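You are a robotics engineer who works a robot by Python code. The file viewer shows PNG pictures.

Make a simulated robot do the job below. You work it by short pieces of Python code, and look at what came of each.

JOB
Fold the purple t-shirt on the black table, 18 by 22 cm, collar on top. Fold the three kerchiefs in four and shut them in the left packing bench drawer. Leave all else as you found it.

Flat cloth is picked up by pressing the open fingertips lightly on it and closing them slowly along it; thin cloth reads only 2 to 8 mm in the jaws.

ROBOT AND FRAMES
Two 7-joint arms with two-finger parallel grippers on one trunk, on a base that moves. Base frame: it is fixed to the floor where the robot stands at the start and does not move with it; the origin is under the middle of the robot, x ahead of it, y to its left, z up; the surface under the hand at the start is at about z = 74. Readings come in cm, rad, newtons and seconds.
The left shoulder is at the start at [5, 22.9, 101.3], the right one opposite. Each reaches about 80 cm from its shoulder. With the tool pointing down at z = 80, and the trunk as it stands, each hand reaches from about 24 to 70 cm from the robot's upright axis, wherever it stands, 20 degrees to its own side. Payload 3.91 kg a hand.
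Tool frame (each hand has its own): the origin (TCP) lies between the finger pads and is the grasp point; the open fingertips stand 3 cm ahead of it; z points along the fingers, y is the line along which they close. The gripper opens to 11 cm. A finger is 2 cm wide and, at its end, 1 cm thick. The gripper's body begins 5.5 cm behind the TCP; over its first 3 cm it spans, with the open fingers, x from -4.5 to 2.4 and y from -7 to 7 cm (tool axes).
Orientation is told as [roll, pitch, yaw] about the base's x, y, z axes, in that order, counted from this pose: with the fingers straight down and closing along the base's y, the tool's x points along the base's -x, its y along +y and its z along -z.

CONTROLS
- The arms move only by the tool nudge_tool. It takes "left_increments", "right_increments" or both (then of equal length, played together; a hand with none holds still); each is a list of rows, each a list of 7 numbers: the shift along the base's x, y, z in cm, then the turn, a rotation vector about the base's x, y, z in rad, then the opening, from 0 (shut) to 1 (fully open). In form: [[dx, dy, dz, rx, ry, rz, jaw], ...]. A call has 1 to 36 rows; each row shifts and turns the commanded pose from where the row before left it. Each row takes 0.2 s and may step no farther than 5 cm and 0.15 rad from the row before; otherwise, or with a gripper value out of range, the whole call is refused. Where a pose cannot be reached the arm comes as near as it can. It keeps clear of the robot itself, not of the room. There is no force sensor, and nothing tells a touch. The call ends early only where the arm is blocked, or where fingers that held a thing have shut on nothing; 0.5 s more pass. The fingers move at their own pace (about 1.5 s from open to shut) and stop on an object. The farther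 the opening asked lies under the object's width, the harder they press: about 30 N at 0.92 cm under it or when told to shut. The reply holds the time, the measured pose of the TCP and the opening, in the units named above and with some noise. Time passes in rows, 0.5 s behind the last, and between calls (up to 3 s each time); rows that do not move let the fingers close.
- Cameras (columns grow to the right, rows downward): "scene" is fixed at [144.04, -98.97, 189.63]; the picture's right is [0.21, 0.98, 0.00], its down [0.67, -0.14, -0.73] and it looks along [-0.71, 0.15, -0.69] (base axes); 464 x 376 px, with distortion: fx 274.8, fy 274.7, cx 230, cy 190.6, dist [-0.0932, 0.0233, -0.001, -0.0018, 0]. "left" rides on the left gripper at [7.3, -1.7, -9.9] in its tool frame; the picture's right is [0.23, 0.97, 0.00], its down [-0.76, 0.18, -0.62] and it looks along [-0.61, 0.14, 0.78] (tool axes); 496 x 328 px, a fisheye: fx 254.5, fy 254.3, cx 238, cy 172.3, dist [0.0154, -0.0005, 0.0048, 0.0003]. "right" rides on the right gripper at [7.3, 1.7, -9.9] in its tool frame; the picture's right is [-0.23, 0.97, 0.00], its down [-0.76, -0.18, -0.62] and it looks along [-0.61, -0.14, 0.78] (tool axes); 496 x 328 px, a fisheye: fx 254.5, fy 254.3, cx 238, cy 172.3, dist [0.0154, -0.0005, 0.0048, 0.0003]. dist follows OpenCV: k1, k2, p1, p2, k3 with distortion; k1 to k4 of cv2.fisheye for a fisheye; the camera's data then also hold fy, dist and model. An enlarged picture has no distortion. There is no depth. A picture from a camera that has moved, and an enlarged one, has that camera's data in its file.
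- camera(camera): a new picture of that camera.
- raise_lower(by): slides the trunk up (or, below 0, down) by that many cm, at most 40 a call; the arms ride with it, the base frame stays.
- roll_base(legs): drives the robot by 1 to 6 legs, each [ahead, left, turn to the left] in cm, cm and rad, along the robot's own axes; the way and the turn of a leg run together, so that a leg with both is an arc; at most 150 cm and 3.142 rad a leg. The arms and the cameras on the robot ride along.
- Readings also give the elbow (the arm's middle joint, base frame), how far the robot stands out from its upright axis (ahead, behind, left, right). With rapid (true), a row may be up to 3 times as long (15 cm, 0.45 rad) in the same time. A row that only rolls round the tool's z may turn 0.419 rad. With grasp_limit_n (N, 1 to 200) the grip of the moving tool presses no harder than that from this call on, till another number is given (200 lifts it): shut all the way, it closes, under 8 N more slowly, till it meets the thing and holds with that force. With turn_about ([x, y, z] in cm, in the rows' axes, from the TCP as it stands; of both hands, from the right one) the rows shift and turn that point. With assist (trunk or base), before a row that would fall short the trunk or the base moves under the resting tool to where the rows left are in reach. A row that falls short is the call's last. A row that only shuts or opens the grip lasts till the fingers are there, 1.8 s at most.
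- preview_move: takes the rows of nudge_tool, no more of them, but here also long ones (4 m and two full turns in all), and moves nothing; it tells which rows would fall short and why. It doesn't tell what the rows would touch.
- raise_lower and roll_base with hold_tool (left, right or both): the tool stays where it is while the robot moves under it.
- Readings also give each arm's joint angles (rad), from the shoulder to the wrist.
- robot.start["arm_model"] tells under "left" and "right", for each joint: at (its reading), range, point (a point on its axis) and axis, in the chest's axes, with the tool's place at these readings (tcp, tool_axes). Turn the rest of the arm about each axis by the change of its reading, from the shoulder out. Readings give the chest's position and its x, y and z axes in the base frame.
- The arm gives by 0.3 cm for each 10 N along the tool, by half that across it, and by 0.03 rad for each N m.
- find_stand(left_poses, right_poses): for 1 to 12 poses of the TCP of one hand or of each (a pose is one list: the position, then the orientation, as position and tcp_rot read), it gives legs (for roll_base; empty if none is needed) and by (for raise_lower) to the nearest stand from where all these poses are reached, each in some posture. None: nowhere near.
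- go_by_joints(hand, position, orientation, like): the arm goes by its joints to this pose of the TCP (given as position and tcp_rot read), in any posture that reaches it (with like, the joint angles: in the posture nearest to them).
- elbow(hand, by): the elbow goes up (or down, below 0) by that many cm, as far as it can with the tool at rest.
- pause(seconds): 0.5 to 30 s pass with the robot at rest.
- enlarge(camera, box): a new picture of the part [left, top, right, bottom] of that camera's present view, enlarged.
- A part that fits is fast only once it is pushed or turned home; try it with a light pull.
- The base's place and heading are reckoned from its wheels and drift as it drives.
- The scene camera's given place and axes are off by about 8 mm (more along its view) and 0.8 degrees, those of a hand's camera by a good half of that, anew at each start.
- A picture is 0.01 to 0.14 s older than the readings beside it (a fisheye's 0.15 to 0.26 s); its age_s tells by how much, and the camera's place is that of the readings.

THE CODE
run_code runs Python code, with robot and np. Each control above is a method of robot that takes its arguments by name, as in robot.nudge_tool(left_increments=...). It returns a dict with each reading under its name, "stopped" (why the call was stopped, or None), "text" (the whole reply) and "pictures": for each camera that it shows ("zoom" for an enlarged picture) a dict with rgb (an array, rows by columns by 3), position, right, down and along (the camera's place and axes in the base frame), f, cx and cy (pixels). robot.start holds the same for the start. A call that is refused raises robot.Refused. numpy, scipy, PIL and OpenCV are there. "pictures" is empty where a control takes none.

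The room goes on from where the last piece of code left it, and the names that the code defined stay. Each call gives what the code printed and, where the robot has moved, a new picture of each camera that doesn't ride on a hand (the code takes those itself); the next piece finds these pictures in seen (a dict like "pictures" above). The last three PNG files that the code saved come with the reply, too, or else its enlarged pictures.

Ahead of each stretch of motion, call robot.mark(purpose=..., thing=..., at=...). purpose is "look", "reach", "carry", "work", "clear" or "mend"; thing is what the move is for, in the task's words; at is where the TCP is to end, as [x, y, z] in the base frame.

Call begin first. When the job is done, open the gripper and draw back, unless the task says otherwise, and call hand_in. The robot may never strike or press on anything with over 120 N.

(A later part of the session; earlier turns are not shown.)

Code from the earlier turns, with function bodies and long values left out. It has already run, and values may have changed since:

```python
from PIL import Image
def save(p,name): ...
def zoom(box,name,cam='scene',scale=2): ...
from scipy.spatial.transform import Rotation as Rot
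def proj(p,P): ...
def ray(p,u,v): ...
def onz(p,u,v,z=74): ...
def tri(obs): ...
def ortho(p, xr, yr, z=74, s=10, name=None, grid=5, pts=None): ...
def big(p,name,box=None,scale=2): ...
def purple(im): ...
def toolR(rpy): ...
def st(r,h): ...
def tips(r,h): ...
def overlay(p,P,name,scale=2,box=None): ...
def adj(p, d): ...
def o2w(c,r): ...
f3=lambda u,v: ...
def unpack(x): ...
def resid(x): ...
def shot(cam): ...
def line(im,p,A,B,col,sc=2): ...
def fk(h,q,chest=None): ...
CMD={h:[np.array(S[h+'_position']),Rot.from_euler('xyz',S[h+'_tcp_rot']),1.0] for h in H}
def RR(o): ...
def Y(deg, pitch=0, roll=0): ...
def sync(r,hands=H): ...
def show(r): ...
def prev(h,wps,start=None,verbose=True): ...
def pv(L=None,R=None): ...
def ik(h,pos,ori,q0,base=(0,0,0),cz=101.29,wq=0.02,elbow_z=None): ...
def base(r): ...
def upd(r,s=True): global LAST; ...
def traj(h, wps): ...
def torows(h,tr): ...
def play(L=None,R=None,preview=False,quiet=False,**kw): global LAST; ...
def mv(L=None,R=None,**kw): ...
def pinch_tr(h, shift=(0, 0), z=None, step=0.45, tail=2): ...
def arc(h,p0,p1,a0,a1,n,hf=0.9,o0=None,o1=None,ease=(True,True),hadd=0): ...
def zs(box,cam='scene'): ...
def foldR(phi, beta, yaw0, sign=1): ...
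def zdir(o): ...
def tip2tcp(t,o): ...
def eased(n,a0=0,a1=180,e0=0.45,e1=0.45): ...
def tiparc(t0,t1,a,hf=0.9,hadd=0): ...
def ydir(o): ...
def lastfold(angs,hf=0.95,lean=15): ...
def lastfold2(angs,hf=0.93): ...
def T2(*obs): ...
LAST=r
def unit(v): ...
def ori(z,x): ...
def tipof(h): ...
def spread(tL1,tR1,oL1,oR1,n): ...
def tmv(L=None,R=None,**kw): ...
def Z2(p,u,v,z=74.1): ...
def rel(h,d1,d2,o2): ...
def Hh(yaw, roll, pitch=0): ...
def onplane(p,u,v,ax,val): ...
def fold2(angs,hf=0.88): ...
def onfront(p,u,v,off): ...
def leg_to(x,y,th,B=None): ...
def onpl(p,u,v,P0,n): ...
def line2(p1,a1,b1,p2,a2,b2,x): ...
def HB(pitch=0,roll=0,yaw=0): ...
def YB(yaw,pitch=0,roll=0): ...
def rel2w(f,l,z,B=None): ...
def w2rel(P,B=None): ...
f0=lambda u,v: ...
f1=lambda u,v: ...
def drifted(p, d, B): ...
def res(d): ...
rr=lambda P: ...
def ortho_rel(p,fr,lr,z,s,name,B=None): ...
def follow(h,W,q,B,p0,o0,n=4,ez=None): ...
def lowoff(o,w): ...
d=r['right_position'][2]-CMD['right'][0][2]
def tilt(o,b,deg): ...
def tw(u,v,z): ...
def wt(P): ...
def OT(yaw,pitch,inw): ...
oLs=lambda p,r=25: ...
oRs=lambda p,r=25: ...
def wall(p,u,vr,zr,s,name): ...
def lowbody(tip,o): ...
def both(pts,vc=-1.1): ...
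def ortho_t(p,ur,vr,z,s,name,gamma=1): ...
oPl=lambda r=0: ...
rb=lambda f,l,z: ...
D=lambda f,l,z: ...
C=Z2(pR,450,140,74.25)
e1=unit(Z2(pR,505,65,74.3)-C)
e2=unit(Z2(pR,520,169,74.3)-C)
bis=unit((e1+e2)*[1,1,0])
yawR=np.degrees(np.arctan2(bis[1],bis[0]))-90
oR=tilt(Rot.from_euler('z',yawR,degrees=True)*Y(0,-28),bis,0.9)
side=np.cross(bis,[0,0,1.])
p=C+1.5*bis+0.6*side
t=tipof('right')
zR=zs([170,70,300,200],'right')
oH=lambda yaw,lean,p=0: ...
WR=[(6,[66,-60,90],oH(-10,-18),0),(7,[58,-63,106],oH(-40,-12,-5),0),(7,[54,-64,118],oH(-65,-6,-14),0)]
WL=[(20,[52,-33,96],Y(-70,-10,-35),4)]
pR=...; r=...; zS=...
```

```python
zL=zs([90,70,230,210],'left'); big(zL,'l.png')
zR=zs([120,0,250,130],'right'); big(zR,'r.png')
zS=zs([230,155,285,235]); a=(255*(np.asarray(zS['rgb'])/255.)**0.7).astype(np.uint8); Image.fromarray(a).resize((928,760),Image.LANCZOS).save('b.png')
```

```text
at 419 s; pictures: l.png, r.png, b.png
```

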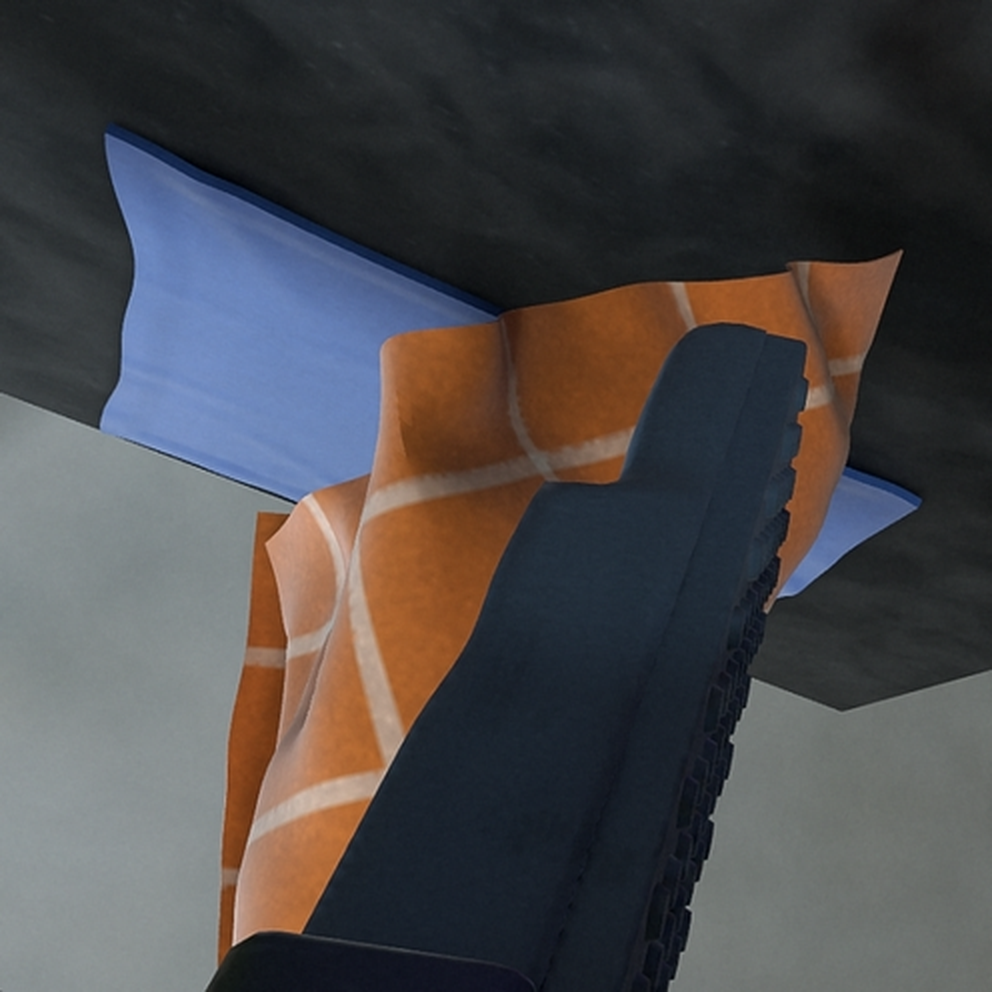

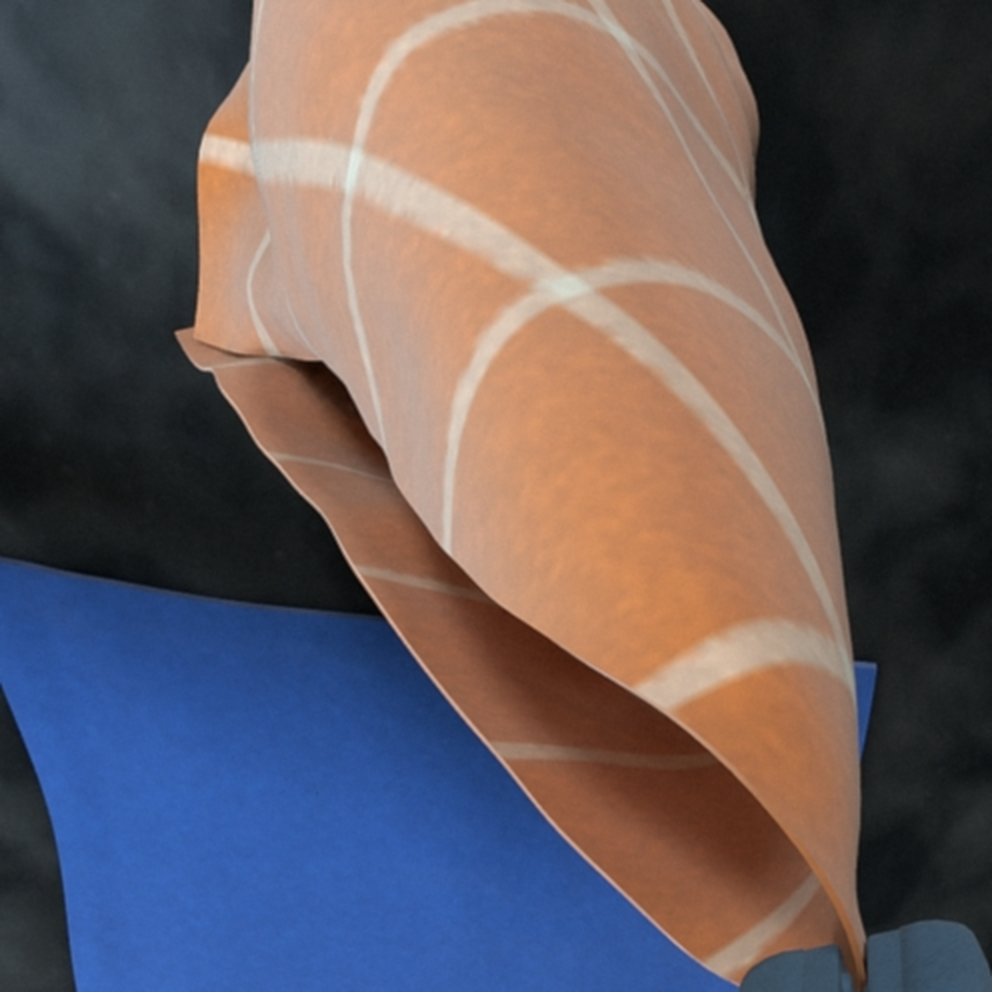

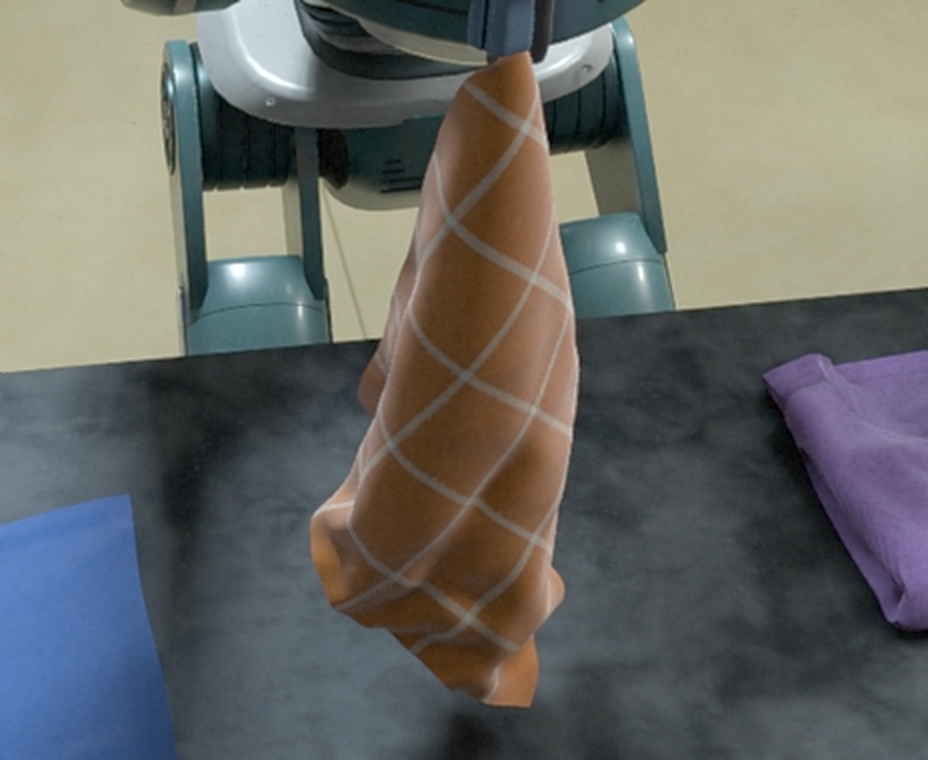

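```python
print('e1 corner'); C1=T2((zL,266,542),(zR,196,340)); print(' side stripe'); S1=T2((zL,309,497),(zR,200,148)); print(' top stripe'); E1=T2((zL,287,651),(zR,272,355))
print(' crossing'); 
print('e2 corner'); C2=T2((zL,257,513),(zR,175,330)); E2=T2((zL,245,656),(zR,213,368)); T2((zL,222,876),(zR,268,457))
print('bottom'); T2((zL,903,250),(zS,530,707))
zL2=zs([100,120,160,180],'left'); big(zL2,'l.png'); zR2=zs([130,5,190,65],'right'); big(zR2,'r.png')
```

```text
e1 corner
[ 46.39 -67.06  89.33] [0.09 0.09]
 side stripe
[ 46.9  -63.5   88.82] [0.16 0.16]
 top stripe
[ 47.93 -66.31  92.22] [0.07 0.07]
 crossing
e2 corner
[ 45.92 -67.12  88.61] [0.11 0.11]
[ 46.89 -66.6   92.64] [0.06 0.06]
[ 48.11 -66.25  98.41] [0.09 0.09]
bottom
[ 59.67 -60.08  76.22] [0.08 0.08]
at 419 s; pictures: l.png, r.png
```

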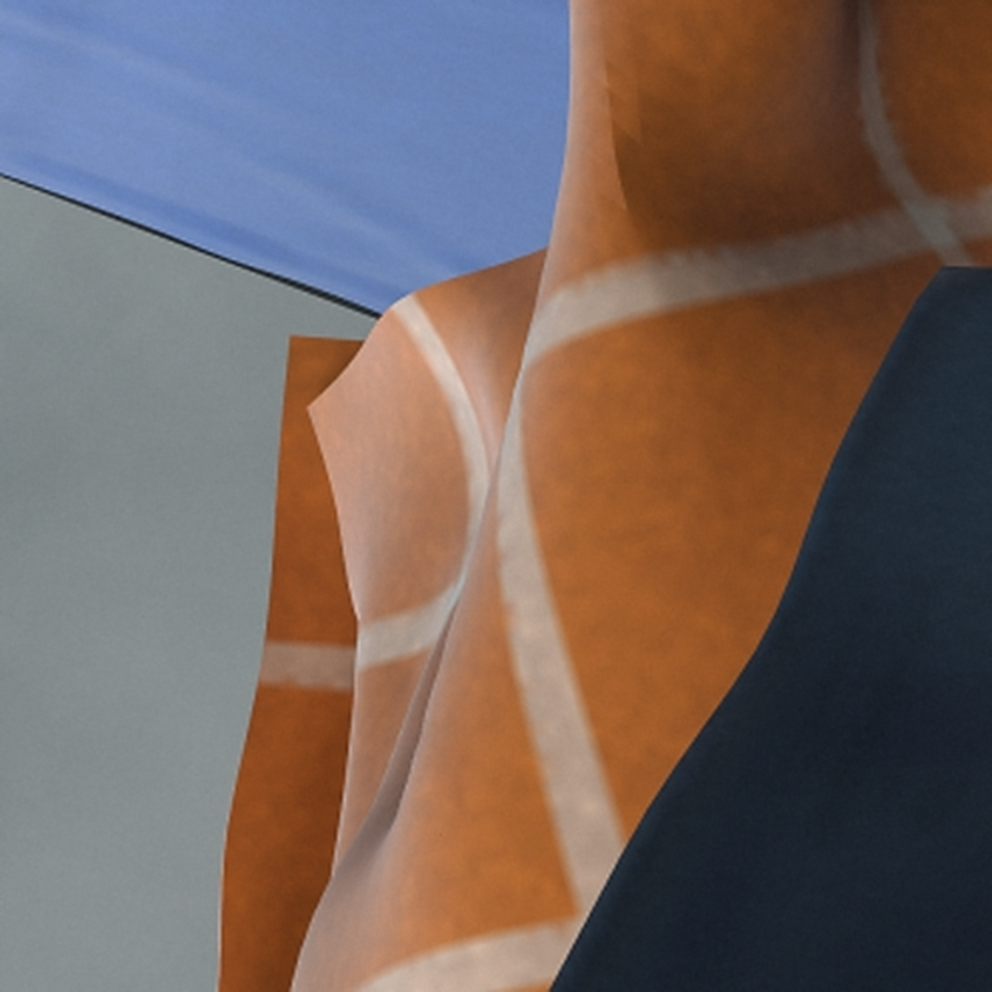

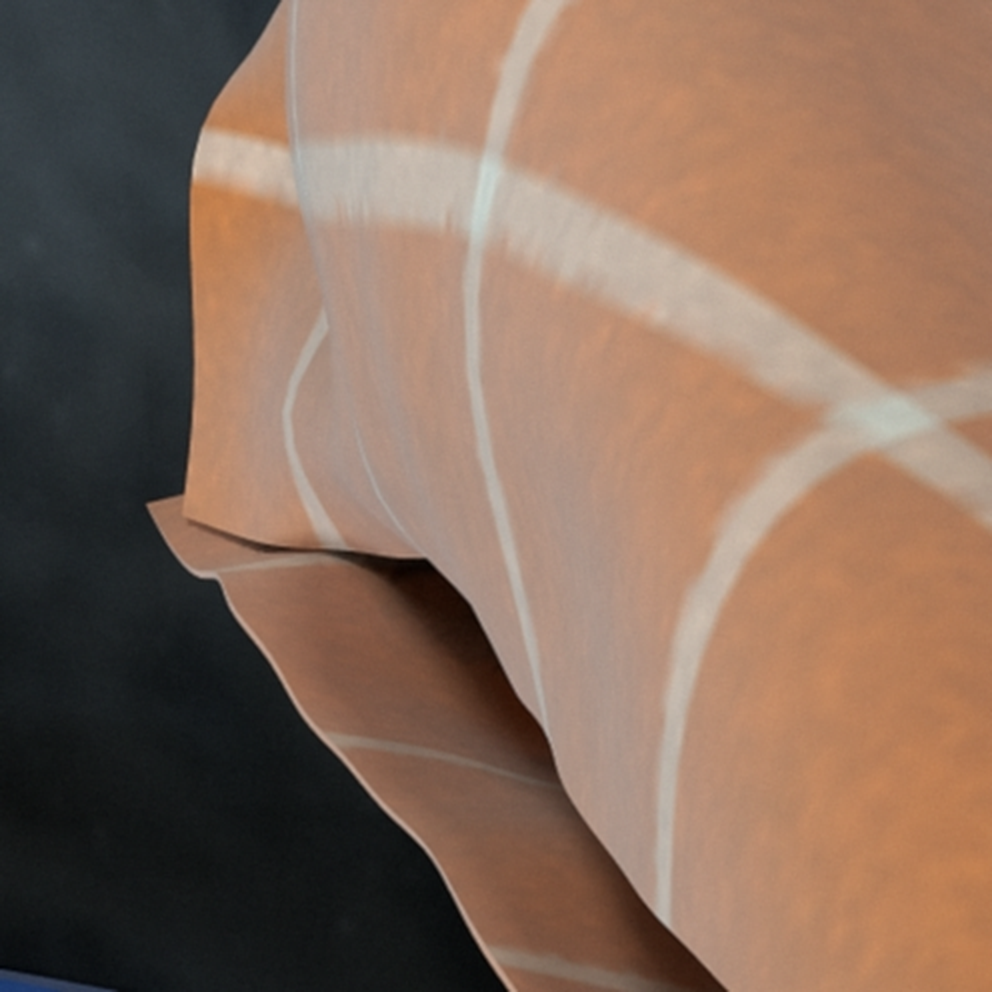

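```python
Bc=base(LAST); q0=LAST['right_joint angles']
oH2=lambda yaw,lean,anti: Rot.from_euler('z',yaw,degrees=True)*Y(0,lean,-anti)
for cz in (101.3,113):
  for yaw,lean,anti in [(-45,-28,10),(-30,-28,10),(-15,-28,12),(0,-28,15),(-45,-20,5),(-60,-15,5)]:
    for tp in ([56,-72,118],):
        o=oH2(yaw,lean,anti); q,e,el=ik('right',tip2tcp(tp,o),o,q0,base=Bc,cz=cz); print(cz,yaw,lean,anti,q.round(2),round(e,2),el.round(0))
```

```text
101.3 -45 -28 10 [ 2.5   0.28 -1.97  1.05  1.83 -2.01  1.23] 0.0 [ 24. -30.  24.]
101.3 -30 -28 10 [ 2.49  0.39 -1.86  1.19  1.78 -1.94  1.07] 0.0 [ 23. -33.  23.]
101.3 -15 -28 12 [ 2.49  0.47 -1.81  1.28  1.76 -1.88  0.85] 0.0 [ 23. -35.  22.]
101.3 0 -28 15 [ 2.49  0.54 -1.76  1.36  1.75 -1.82  0.62] 0.0 [ 22. -37.  22.]
101.3 -45 -20 5 [ 2.48  0.3  -1.95  0.96  1.93 -2.01  1.23] 0.0 [ 24. -30.  23.]
101.3 -60 -15 5 [ 2.53  0.14 -2.33  0.74  2.27 -2.01  1.31] 0.0 [ 24. -26.  25.]
113 -45 -28 10 [ 2.36  0.45 -1.94  1.47  1.77 -1.86  1.53] 0.0 [ 26. -35.  20.]
113 -30 -28 10 [ 2.37  0.54 -1.9   1.58  1.73 -1.78  1.33] 0.0 [ 25. -37.  19.]
113 -15 -28 12 [ 2.38  0.62 -1.87  1.67  1.69 -1.71  1.1 ] 0.0 [ 24. -39.  19.]
113 0 -28 15 [ 2.37  0.69 -1.84  1.74  1.67 -1.64  0.86] 0.0 [ 23. -41.  18.]
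113 -45 -20 5 [ 2.33  0.51 -1.89  1.42  1.84 -1.84  1.52] 0.0 [ 26. -36.  19.]
113 -60 -15 5 [ 2.3   0.46 -1.9   1.27  1.93 -1.92  1.7 ] 0.0 [ 27. -35.  19.]
at 419 s; pictures: none, as the robot has not moved
```

```python
WR=[(12,[57,-66,118],oH2(-25,-28,14),0)]
WL=[(12,[48,-42,95],Y(-58,-22,-30),4)]
r=tmv(L=WL,R=WR,preview=True)
if 'short' not in r['text']:
    r=tmv(L=WL,R=WR); print(r['right_joint angles'],r['left_joint angles'])
    r=upd(robot.pause(seconds=1.5),False)
    zS=zs([220,145,295,240]); a=(255*(np.asarray(zS['rgb'])/255.)**0.7).astype(np.uint8); Image.fromarray(a).resize((928,760),Image.LANCZOS).save('b.png')
    pL=shot('left'); pR=shot('right'); big(pR,'r.png'); big(pL,'l.png')
```

```text
preview: every row is in reach
left 12 rows; max step 1.16 cm 0.024 rad
right 12 rows; max step 0.34 cm 0.073 rad
t=422.2 stop=None base=[6.44, -48.87, -0.029]
  l p=[46.93, -40.6, 97.41] rpy=[0.5, -36.5, -52.2] w=3.96 dcmd=[0.05, 0.01, 0.0]
  r p=[56.05, -64.91, 120.62] rpy=[-15.9, -27.1, -17.8] w=0.12 dcmd=[0.06, -0.09, 0.05]
[2.501, 0.192, -1.923, 1.056, 1.855, -1.918, 0.995] [1.983, 0.935, -1.592, 2.236, 1.658, -1.094, 0.501]
t=423.9 stop=None base=[6.43, -48.87, -0.029]
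  l p=[46.94, -40.57, 97.4] rpy=[0.5, -36.5, -52.3] w=3.96 dcmd=[0.06, 0.04, -0.01]
  r p=[56.04, -64.9, 120.64] rpy=[-15.8, -27.1, -18.0] w=0.12 dcmd=[0.05, -0.08, 0.07]
at 424 s; pictures: scene, b.png, r.png, l.png
```

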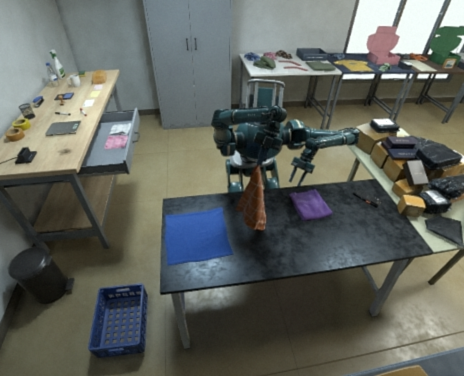

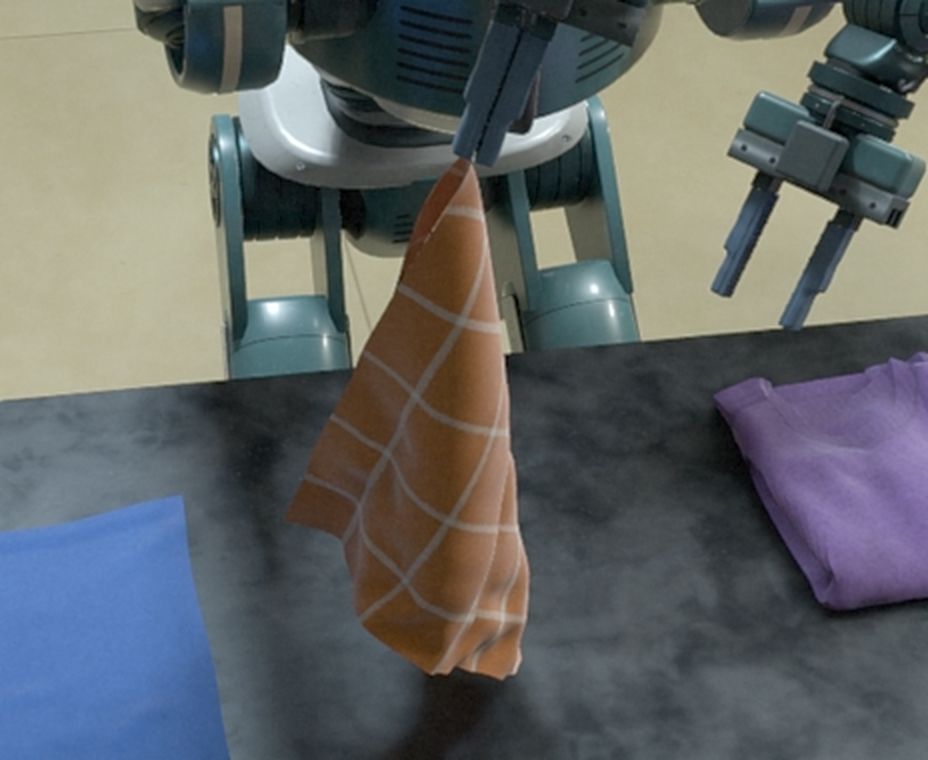

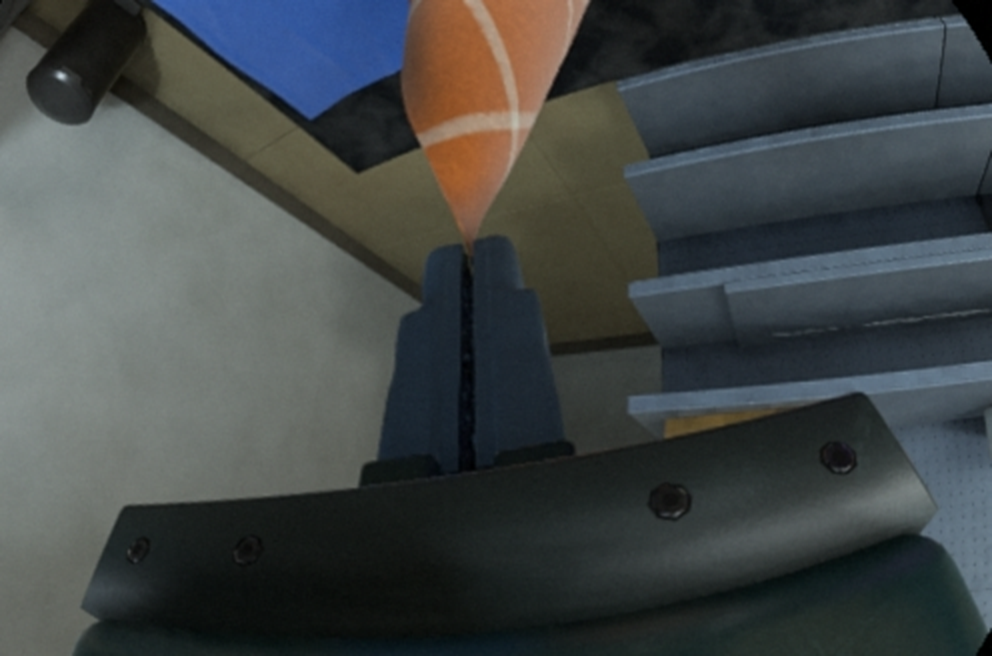

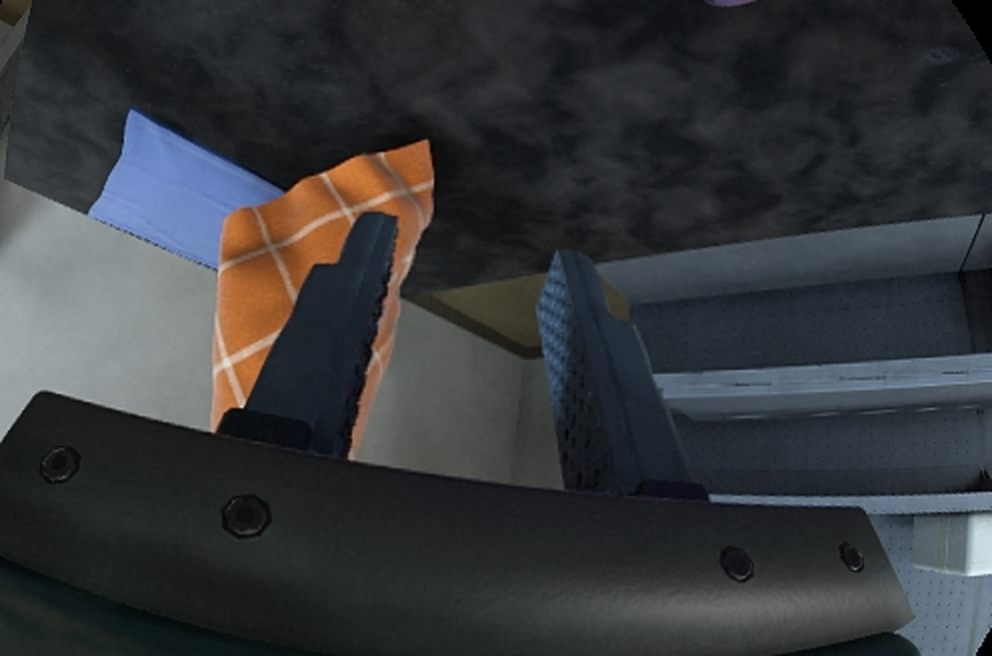

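```python
oLv=lambda az,up=0: Rot.from_euler('z',az,degrees=True)*Y(0,-90-up)
WR=[(16,[58,-64,119],oH(-105,-3,-13),0)]
WL=[(7,[46,-46,92],Rot.from_euler('z',-48,degrees=True)*Y(0,-62),3.5),(9,[45,-53,88],oLv(-45,-3),3.2)]
r=tmv(L=WL+[(5,[53,-61,89],oLv(-45,0),3.2)],R=WR,preview=True)
q=LAST['left_joint angles']
for w in WL+[(5,[53,-61,89],oLv(-45,0))]:
    q,e,el=ik('left',tip2tcp(w[1],w[2]),w[2],q,base=Bc); print(q.round(2),round(e,2),el.round(0))
q,e,el=ik('right',tip2tcp(WR[0][1],WR[0][2]),WR[0][2],LAST['right_joint angles'],base=Bc); print(q.round(2),round(e,2))
```

```text
preview: left hand would fall short: row 6, 7, 8, 9, 10, 11, 12, 13, 14 (row 6: joint 4 at its end (1 is at the shoulder); short by 0.5 cm and 0.035 rad; another posture of the arm reaches the last pose; with assist the robot looks for a place from which the rows are in reach)
left 21 rows; max step 2.97 cm 0.064 rad
right 21 rows; max step 0.18 cm 0.096 rad
[ 0.64  0.55 -0.52  2.51  0.82 -1.44  0.41] 0.87 [ 23.  38. -21.]
[ 0.07  0.35 -0.72  2.47  0.05 -0.76  0.27] 0.0 [  9.  32. -29.]
[ 0.31  0.09 -0.77  2.09  0.03 -0.68  0.26] 0.0 [ 16.  24. -29.]
[ 2.45  0.15 -1.95  0.71  2.16 -1.92  2.33] 0.0
at 424 s; pictures: scene
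```

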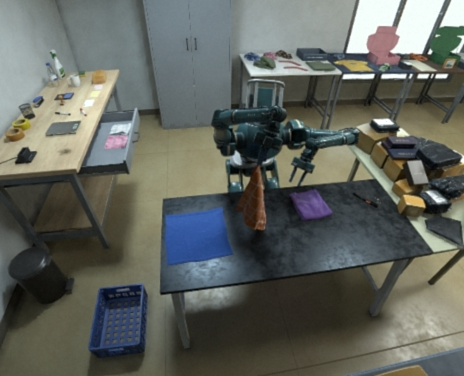

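```python
WR=[(16,[62,-64,119.5],oH(-105,-3,-12),0)]
WL=[(7,[50,-46,95],Rot.from_euler('z',-48,degrees=True)*Y(0,-62),3.5),(9,[49,-53,88.5],oLv(-45,-3),3.2)]
q=LAST['left_joint angles']
for w in WL+[(5,[57,-61,89],oLv(-45,0))]:
    q,e,el=ik('left',tip2tcp(w[1],w[2]),w[2],q,base=Bc,cz=111.3); print(q.round(2),round(e,2),el.round(0))
q,e,el=ik('right',tip2tcp(WR[0][1],WR[0][2]),WR[0][2],LAST['right_joint angles'],base=Bc,cz=111.3); print(q.round(2),round(e,2))
```

```text
[ 1.27  0.98 -1.5   2.39  0.51 -0.75  0.96] 0.0 [23. 47. -6.]
[ 0.49  0.68 -1.25  2.15 -0.69 -0.56  1.36] 0.0 [ 17.  41. -22.]
[ 0.64  0.36 -1.23  1.78 -0.68 -0.47  1.38] 0.0 [ 23.  32. -23.]
[ 2.33  0.23 -2.02  0.93  2.15 -1.7   2.41] 0.0
at 424 s; pictures: none, as the robot has not moved
```

```python
robot.mark(purpose='reach',thing='orange kerchief',at=[55.,-59.,89.])
r=upd(robot.raise_lower(by=10)); CMD['right'][2]=0
WR=[(16,[62,-64,119.5],oH(-105,-3,-12),0)]
WL=[(7,[49,-45,97],Rot.from_euler('z',-48,degrees=True)*Y(0,-62),3.5),(9,[48.5,-52,89.5],oLv(-45,-5),3.2)]
r=tmv(L=WL,R=WR,preview=True)
if 'short' not in r['text']:
    r=tmv(L=WL,R=WR); print(r['right_joint angles'],r['left_joint angles'])
    r=upd(robot.pause(seconds=1.5),False)
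    zS=zs([225,150,305,250]); a=(255*(np.asarray(zS['rgb'])/255.)**0.7).astype(np.uint8); Image.fromarray(a).resize((928,760),Image.LANCZOS).save('b.png')
    pL=shot('left'); pR=shot('right'); big(pR,'r.png'); big(pL,'l.png')
```

```text
t=425.6 stop=None base=[6.44, -48.87, -0.029]
  l p=[46.97, -40.56, 107.32] rpy=[0.4, -36.5, -52.2] w=3.96 dcmd=[0.0, 0.0, 0.0]
  r p=[56.1, -64.85, 130.53] rpy=[-15.8, -27.1, -18.0] w=0.12 dcmd=[0.0, 0.0, 0.0]
preview: every row is in reach
left 16 rows; max step 1.62 cm 0.064 rad
right 16 rows; max step 0.82 cm 0.096 rad
t=429.6 stop=None base=[6.43, -48.87, -0.029]
  l p=[46.34, -49.96, 89.84] rpy=[3.6, -85.2, -48.2] w=3.36 dcmd=[-0.05, -0.07, 0.08]
  r p=[61.4, -63.92, 122.54] rpy=[11.7, 0.0, -105.2] w=0.12 dcmd=[-0.02, -0.07, 0.1]
[2.332, 0.23, -1.998, 0.935, 2.131, -1.712, 2.414] [0.757, 0.759, -1.517, 2.234, -0.695, -0.728, 1.532]
t=431.3 stop=None base=[6.43, -48.87, -0.029]
  l p=[46.33, -49.96, 89.85] rpy=[3.3, -85.1, -47.9] w=3.36 dcmd=[-0.06, -0.07, 0.09]
  r p=[61.39, -63.91, 122.56] rpy=[11.8, -0.1, -105.0] w=0.12 dcmd=[-0.03, -0.06, 0.12]
at 432 s; pictures: scene, b.png, r.png, l.png
```

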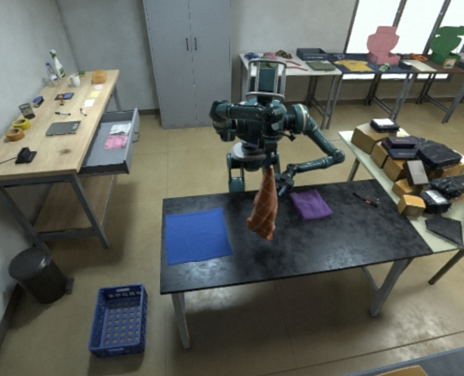

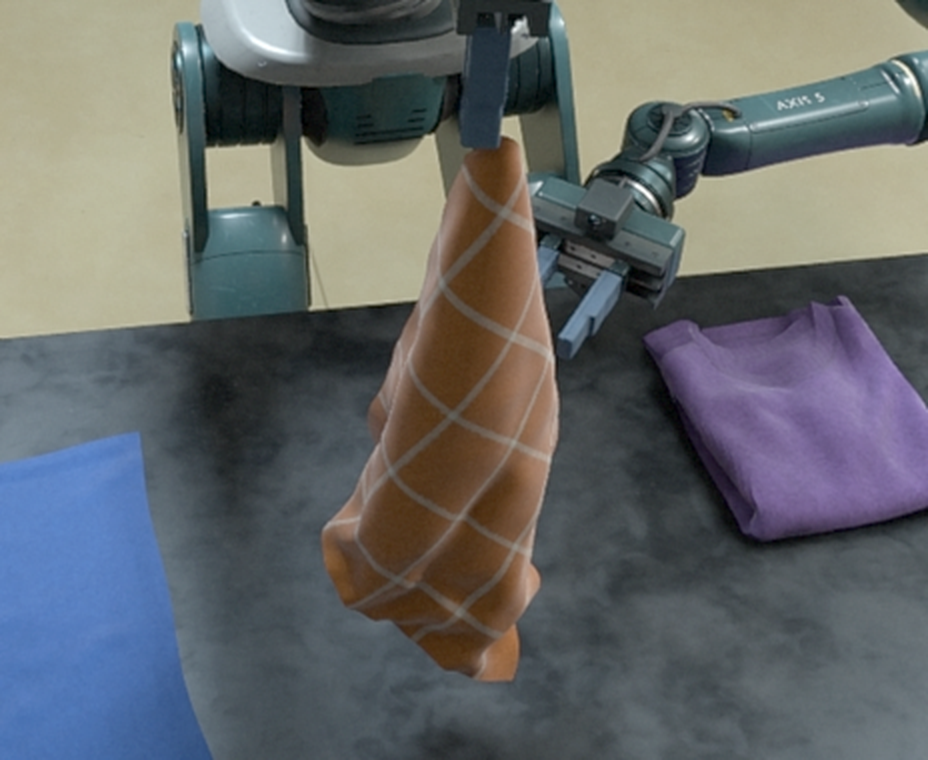

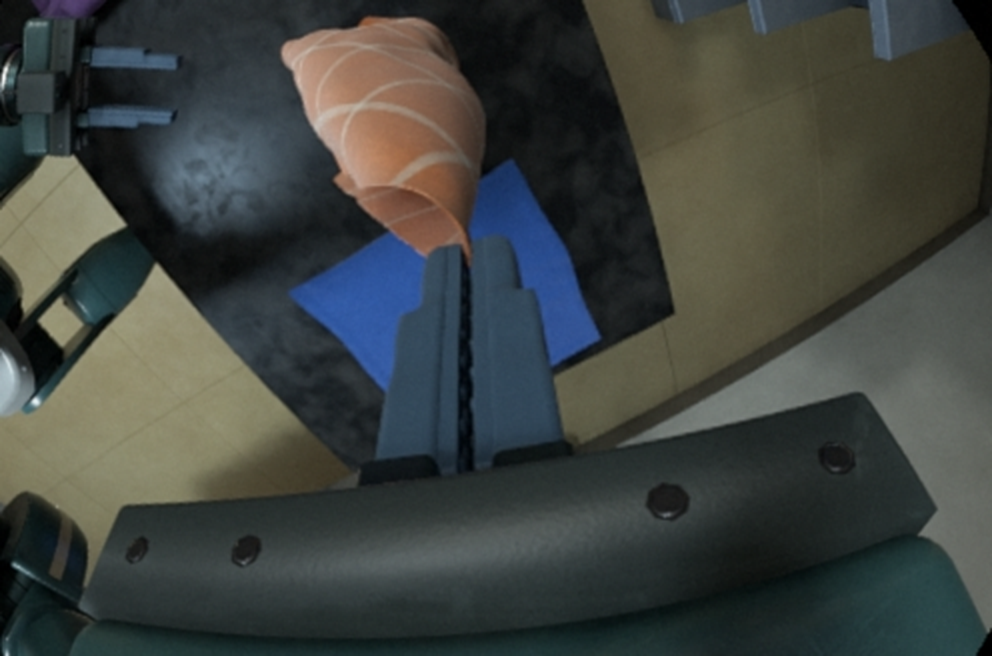

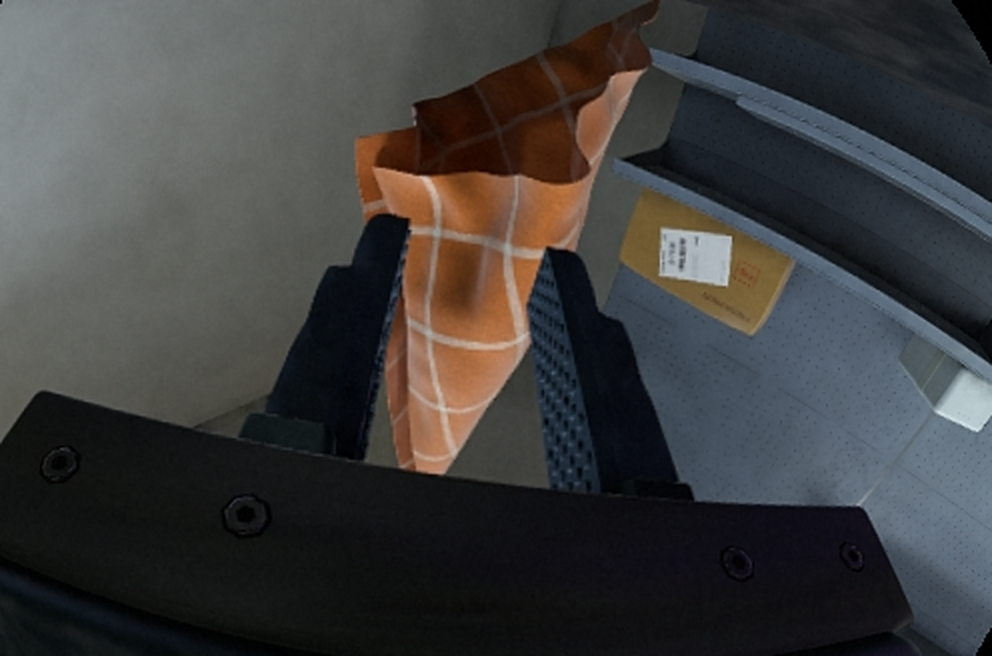

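```python
zL=zs([160,35,260,135],'left'); big(zL,'l.png')
zR=zs([130,20,230,120],'right'); big(zR,'r.png')
print(robot.camera(camera='left')['text'][:200])
```

```text
taken
at 432 s; pictures: l.png, r.png
```

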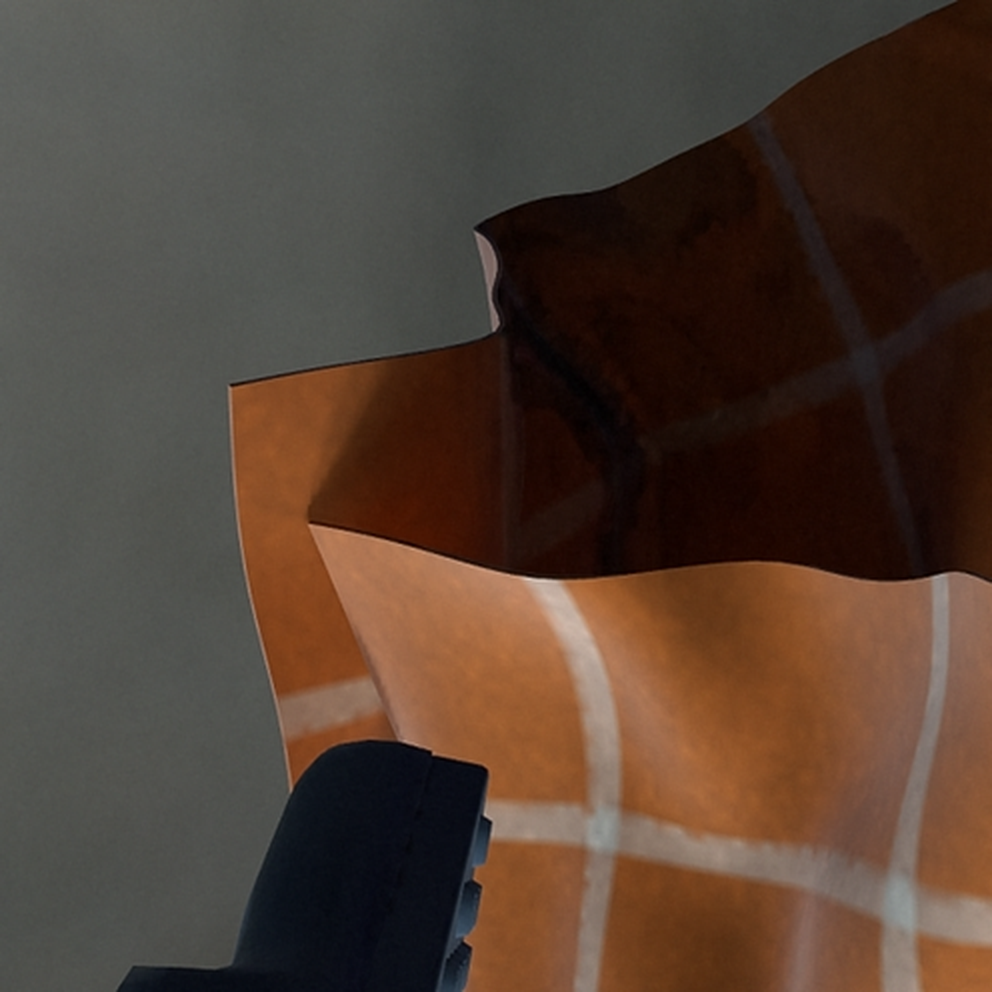

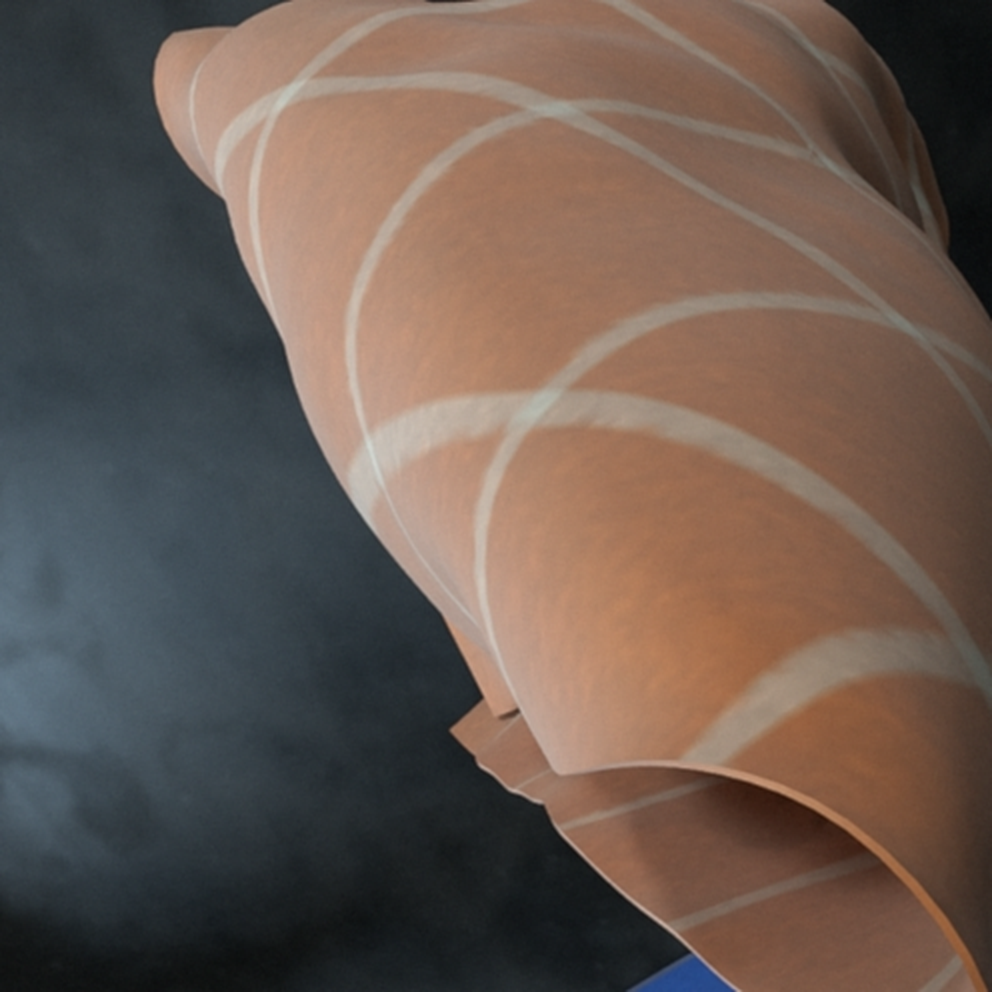

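```python
print('e2 corner'); C2=T2((zL,230,386),(zR,449,731)); Et=T2((zL,281,712),(zR,477,761))
print('e1 corner'); C1=T2((zL,309,522),(zR,497,716))
# side edge: on the ray of its stripe end, 3.7 from the corner
o,d=ray(zL,500/2-.25,332/2-.25); o=np.array(o); d=unit(np.array(d)); et=unit(Et-C2)
for t in np.arange(22,34,0.5):
    P=o+d*t; print(t,P.round(2),np.linalg.norm(P-C2).round(2),np.degrees(np.arccos(unit(P-C2)@et)).round(0),(proj(zR,P[None])[0]*2).round(0))
```

```text
e2 corner
[ 54.16 -66.34  90.09] [0.22 0.22]
[ 55.12 -66.15  94.01] [0.26 0.26]
e1 corner
[ 55.43 -66.26  91.63] [0.19 0.19]
Traceback (most recent call last):
  File "code184", line 4, in <module>
    o,d=ray(zL,500/2-.25,332/2-.25); o=np.array(o); d=unit(np.array(d)); et=unit(Et-C2)
    ^^^
ValueError: too many values to unpack (expected 2)
at 432 s; pictures: none, as the robot has not moved
```

```python
d=unit(np.array(ray(zL,500/2-.25,332/2-.25))); o=np.array(zL['position']); et=unit(Et-C2)
for t in np.arange(25,34,0.5):
    P=o+d*t; print(t,P.round(2),np.linalg.norm(P-C2).round(2),np.degrees(np.arccos(unit(P-C2)@et)).round(0),(proj(zR,P[None])[0]*2).round(0))
zS=zs([250,185,275,225]); a=(255*(np.asarray(zS['rgb'])/255.)**0.7).astype(np.uint8); Image.fromarray(a).resize((928,760),Image.LANCZOS).save('b.png')
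print((proj(zS,np.array([C2,C1,Et]))*2).round(0))
```

```text
25.0 [ 55.23 -62.78  88.49] 4.04 106.0 [385. 517.]
25.5 [ 55.56 -63.15  88.58] 3.8 105.0 [410. 525.]
26.0 [ 55.89 -63.51  88.66] 3.6 104.0 [435. 534.]
26.5 [ 56.22 -63.88  88.75] 3.47 102.0 [460. 543.]
27.0 [ 56.55 -64.25  88.83] 3.41 99.0 [484. 551.]
27.5 [ 56.88 -64.62  88.92] 3.42 97.0 [509. 560.]
28.0 [ 57.2  -64.98  89.  ] 3.5 94.0 [533. 568.]
28.5 [ 57.53 -65.35  89.09] 3.65 92.0 [557. 577.]
29.0 [ 57.86 -65.72  89.17] 3.86 90.0 [581. 585.]
29.5 [ 58.19 -66.08  89.26] 4.12 88.0 [605. 594.]
30.0 [ 58.52 -66.45  89.34] 4.42 86.0 [629. 602.]
30.5 [ 58.85 -66.82  89.43] 4.76 85.0 [652. 610.]
31.0 [ 59.18 -67.19  89.51] 5.12 83.0 [676. 618.]
31.5 [ 59.5  -67.55  89.6 ] 5.5 82.0 [699. 627.]
32.0 [ 59.83 -67.92  89.68] 5.9 81.0 [723. 635.]
32.5 [ 60.16 -68.29  89.77] 6.32 81.0 [746. 643.]
33.0 [ 60.49 -68.65  89.85] 6.74 80.0 [769. 651.]
33.5 [ 60.82 -69.02  89.94] 7.18 80.0 [792. 659.]
[[268. 395.]
 [287. 388.]
 [294. 316.]]
at 432 s; pictures: b.png
```

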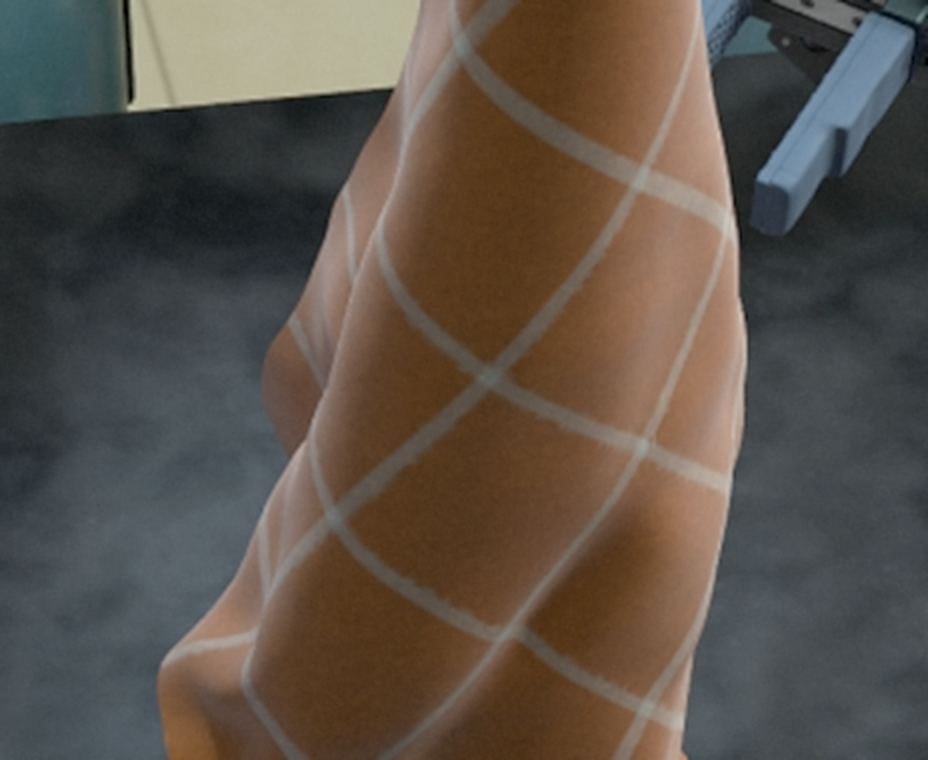

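```python
es=unit(np.array([57.8,-65.6,89.15])-C2); nrm=unit(np.cross(et,es)); print(es,et,nrm)
zt=Rot.from_rotvec(et*np.radians(-20)).apply(es); zt=unit(zt-et*(zt@et)); oG=ori(zt,-et); print(zt,np.degrees(np.arctan2(zt[1],zt[0])))
g=C2+0.0*et+1.15*es+1.15*zt
pre=g-5.0*zt
WL=[(8,pre,oG,2.4)]
r=tmv(L=WL+[(4,g,oG,2.4)],preview=True)
q=LAST['left_joint angles']
for p in (pre,g): print([np.round(v,2) for v in ik('left',tip2tcp(p,oG),oG,q,base=Bc,cz=111.3)])
if 'short' not in r['text']:
    r=tmv(L=WL); print(r['left_joint angles'])
    zL=zs([180,50,300,170],'left'); big(zL,'l.png')
    zR=zs([120,45,210,135],'right'); big(zR,'r.png')
```

```text
[ 0.95   0.192 -0.245] [0.237 0.046 0.97 ] [-0.198  0.98   0.002]
[ 0.961 -0.155 -0.227] -9.12979358881512
preview: every row is in reach
left 12 rows; max step 2.56 cm 0.082 rad
[array([ 0.66, -0.15, -1.39,  1.7 , -0.66, -1.55,  1.31]), np.float64(0.0), array([ 23.81,  16.37, -23.84])]
[array([ 0.73, -0.16, -1.36,  1.54, -0.59, -1.43,  1.38]), np.float64(0.0), array([ 25.62,  16.18, -22.23])]
t=433.8 stop=None base=[6.43, -48.87, -0.029]
  l p=[48.53, -65.11, 91.45] rpy=[-17.6, -76.3, 9.4] w=2.37 dcmd=[-0.14, -0.05, 0.09]
  r p=[61.39, -63.9, 122.56] rpy=[11.8, -0.1, -105.0] w=0.12 dcmd=[-0.03, -0.05, 0.12]
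[0.695, -0.143, -1.424, 1.707, -0.635, -1.592, 1.332]
at 434 s; pictures: scene, l.png, r.png
```

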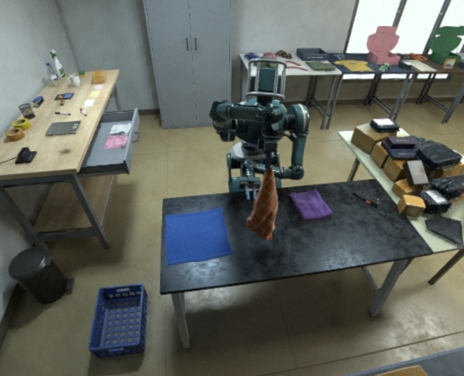

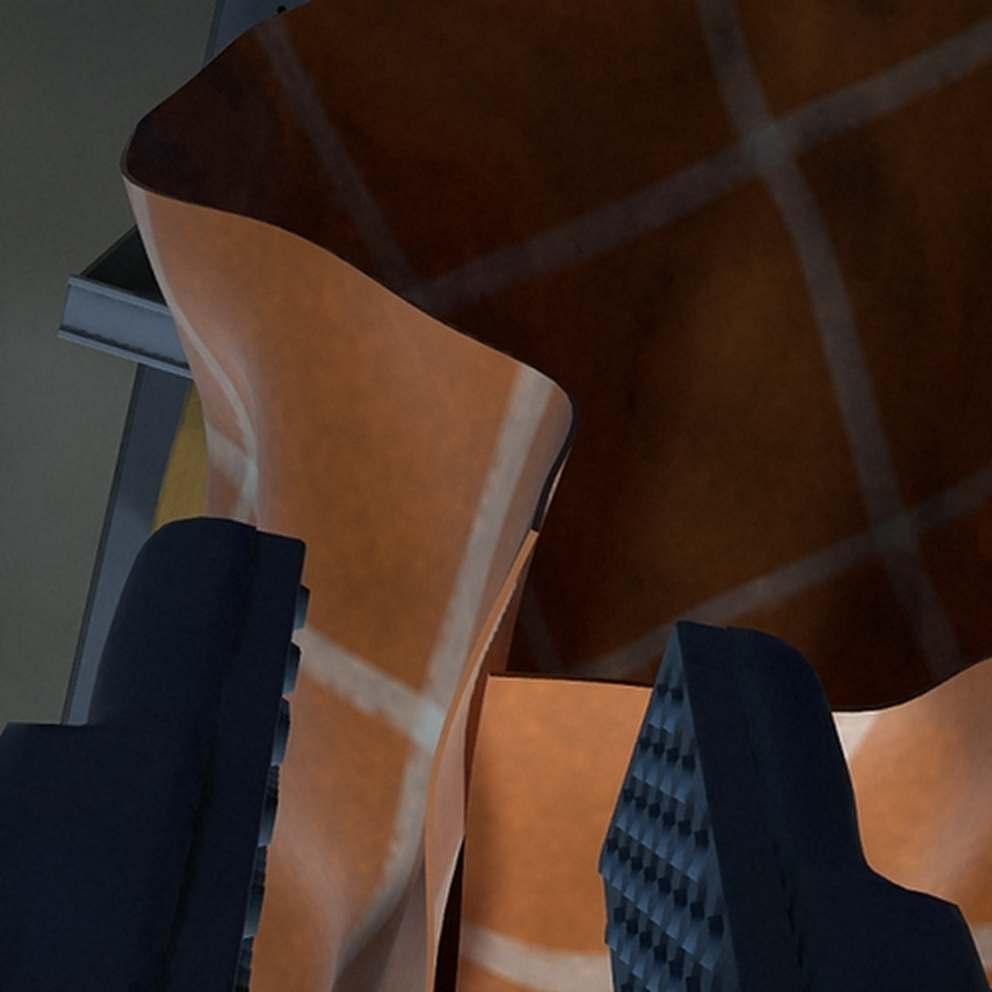

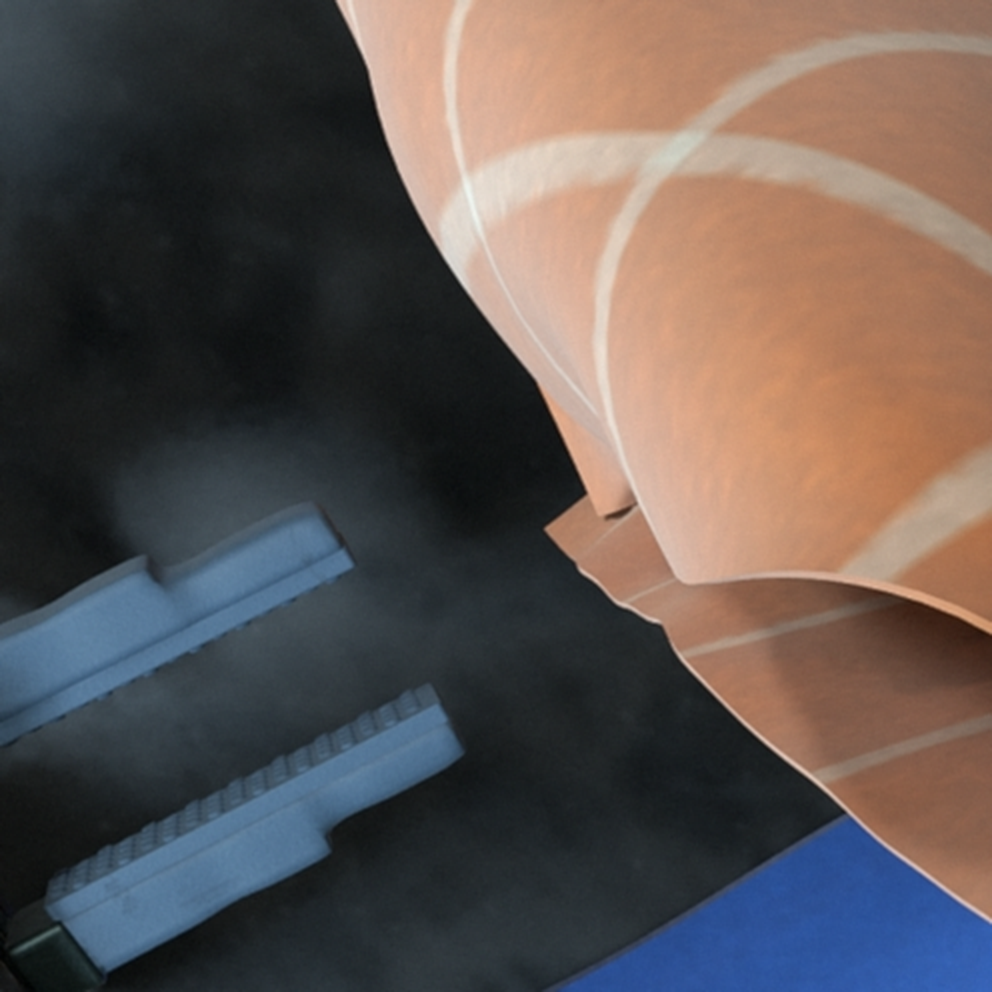

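```python
print((proj(zR,tips(LAST,'left'))*2).round(0)); print((proj(zL,tips(LAST,'left'))*2).round(0))
C2n=T2((zL,532,530),(zR,545,529)); C1n=T2((zL,490,675),(zR,605,517))
p,Rm,w=st(LAST,'left'); loc=lambda P: (Rm.T@(P-p)-[0,0,3]).round(2)
print(loc(C2n),loc(C1n)); 
F=T2((zL,600,873),(zR,353,567)); print('upper inner tip corner seen',loc(F))
d=unit(np.array(ray(zL,850/2-.25,711/2-.25))); o=np.array(zL['position'])
for t in np.arange(17,22,0.5): P=o+d*t; print(loc(P),np.linalg.norm(P-C1n).round(2))
```

```text
[[453. 668.]
 [442. 648.]
 [472. 698.]
 [484. 720.]
 [375. 539.]
 [367. 524.]
 [334. 469.]
 [340. 482.]]
[[277. 781.]
 [323. 526.]
 [171. 494.]
 [138. 755.]
 [595. 841.]
 [670. 598.]
 [812. 627.]
 [725. 865.]]
[ 53.93 -65.72  90.06] [0.26 0.26]
[ 55.23 -65.73  91.63] [0.28 0.28]
[0.11 0.22 2.6 ] [-1.72  0.28  3.51]
[ 51.23 -64.39  91.7 ] [0.1 0.1]
upper inner tip corner seen [-0.9   1.06 -0.56]
[-0.95  3.58  2.77] 3.48
[-1.16  3.73  3.2 ] 3.51
[-1.38  3.87  3.62] 3.61
[-1.59  4.02  4.05] 3.78
[-1.81  4.16  4.48] 4.01
[-2.02  4.3   4.91] 4.28
[-2.24  4.45  5.33] 4.59
[-2.45  4.59  5.76] 4.93
[-2.67  4.74  6.19] 5.29
[-2.88  4.88  6.62] 5.68
at 434 s; pictures: none, as the robot has not moved
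```

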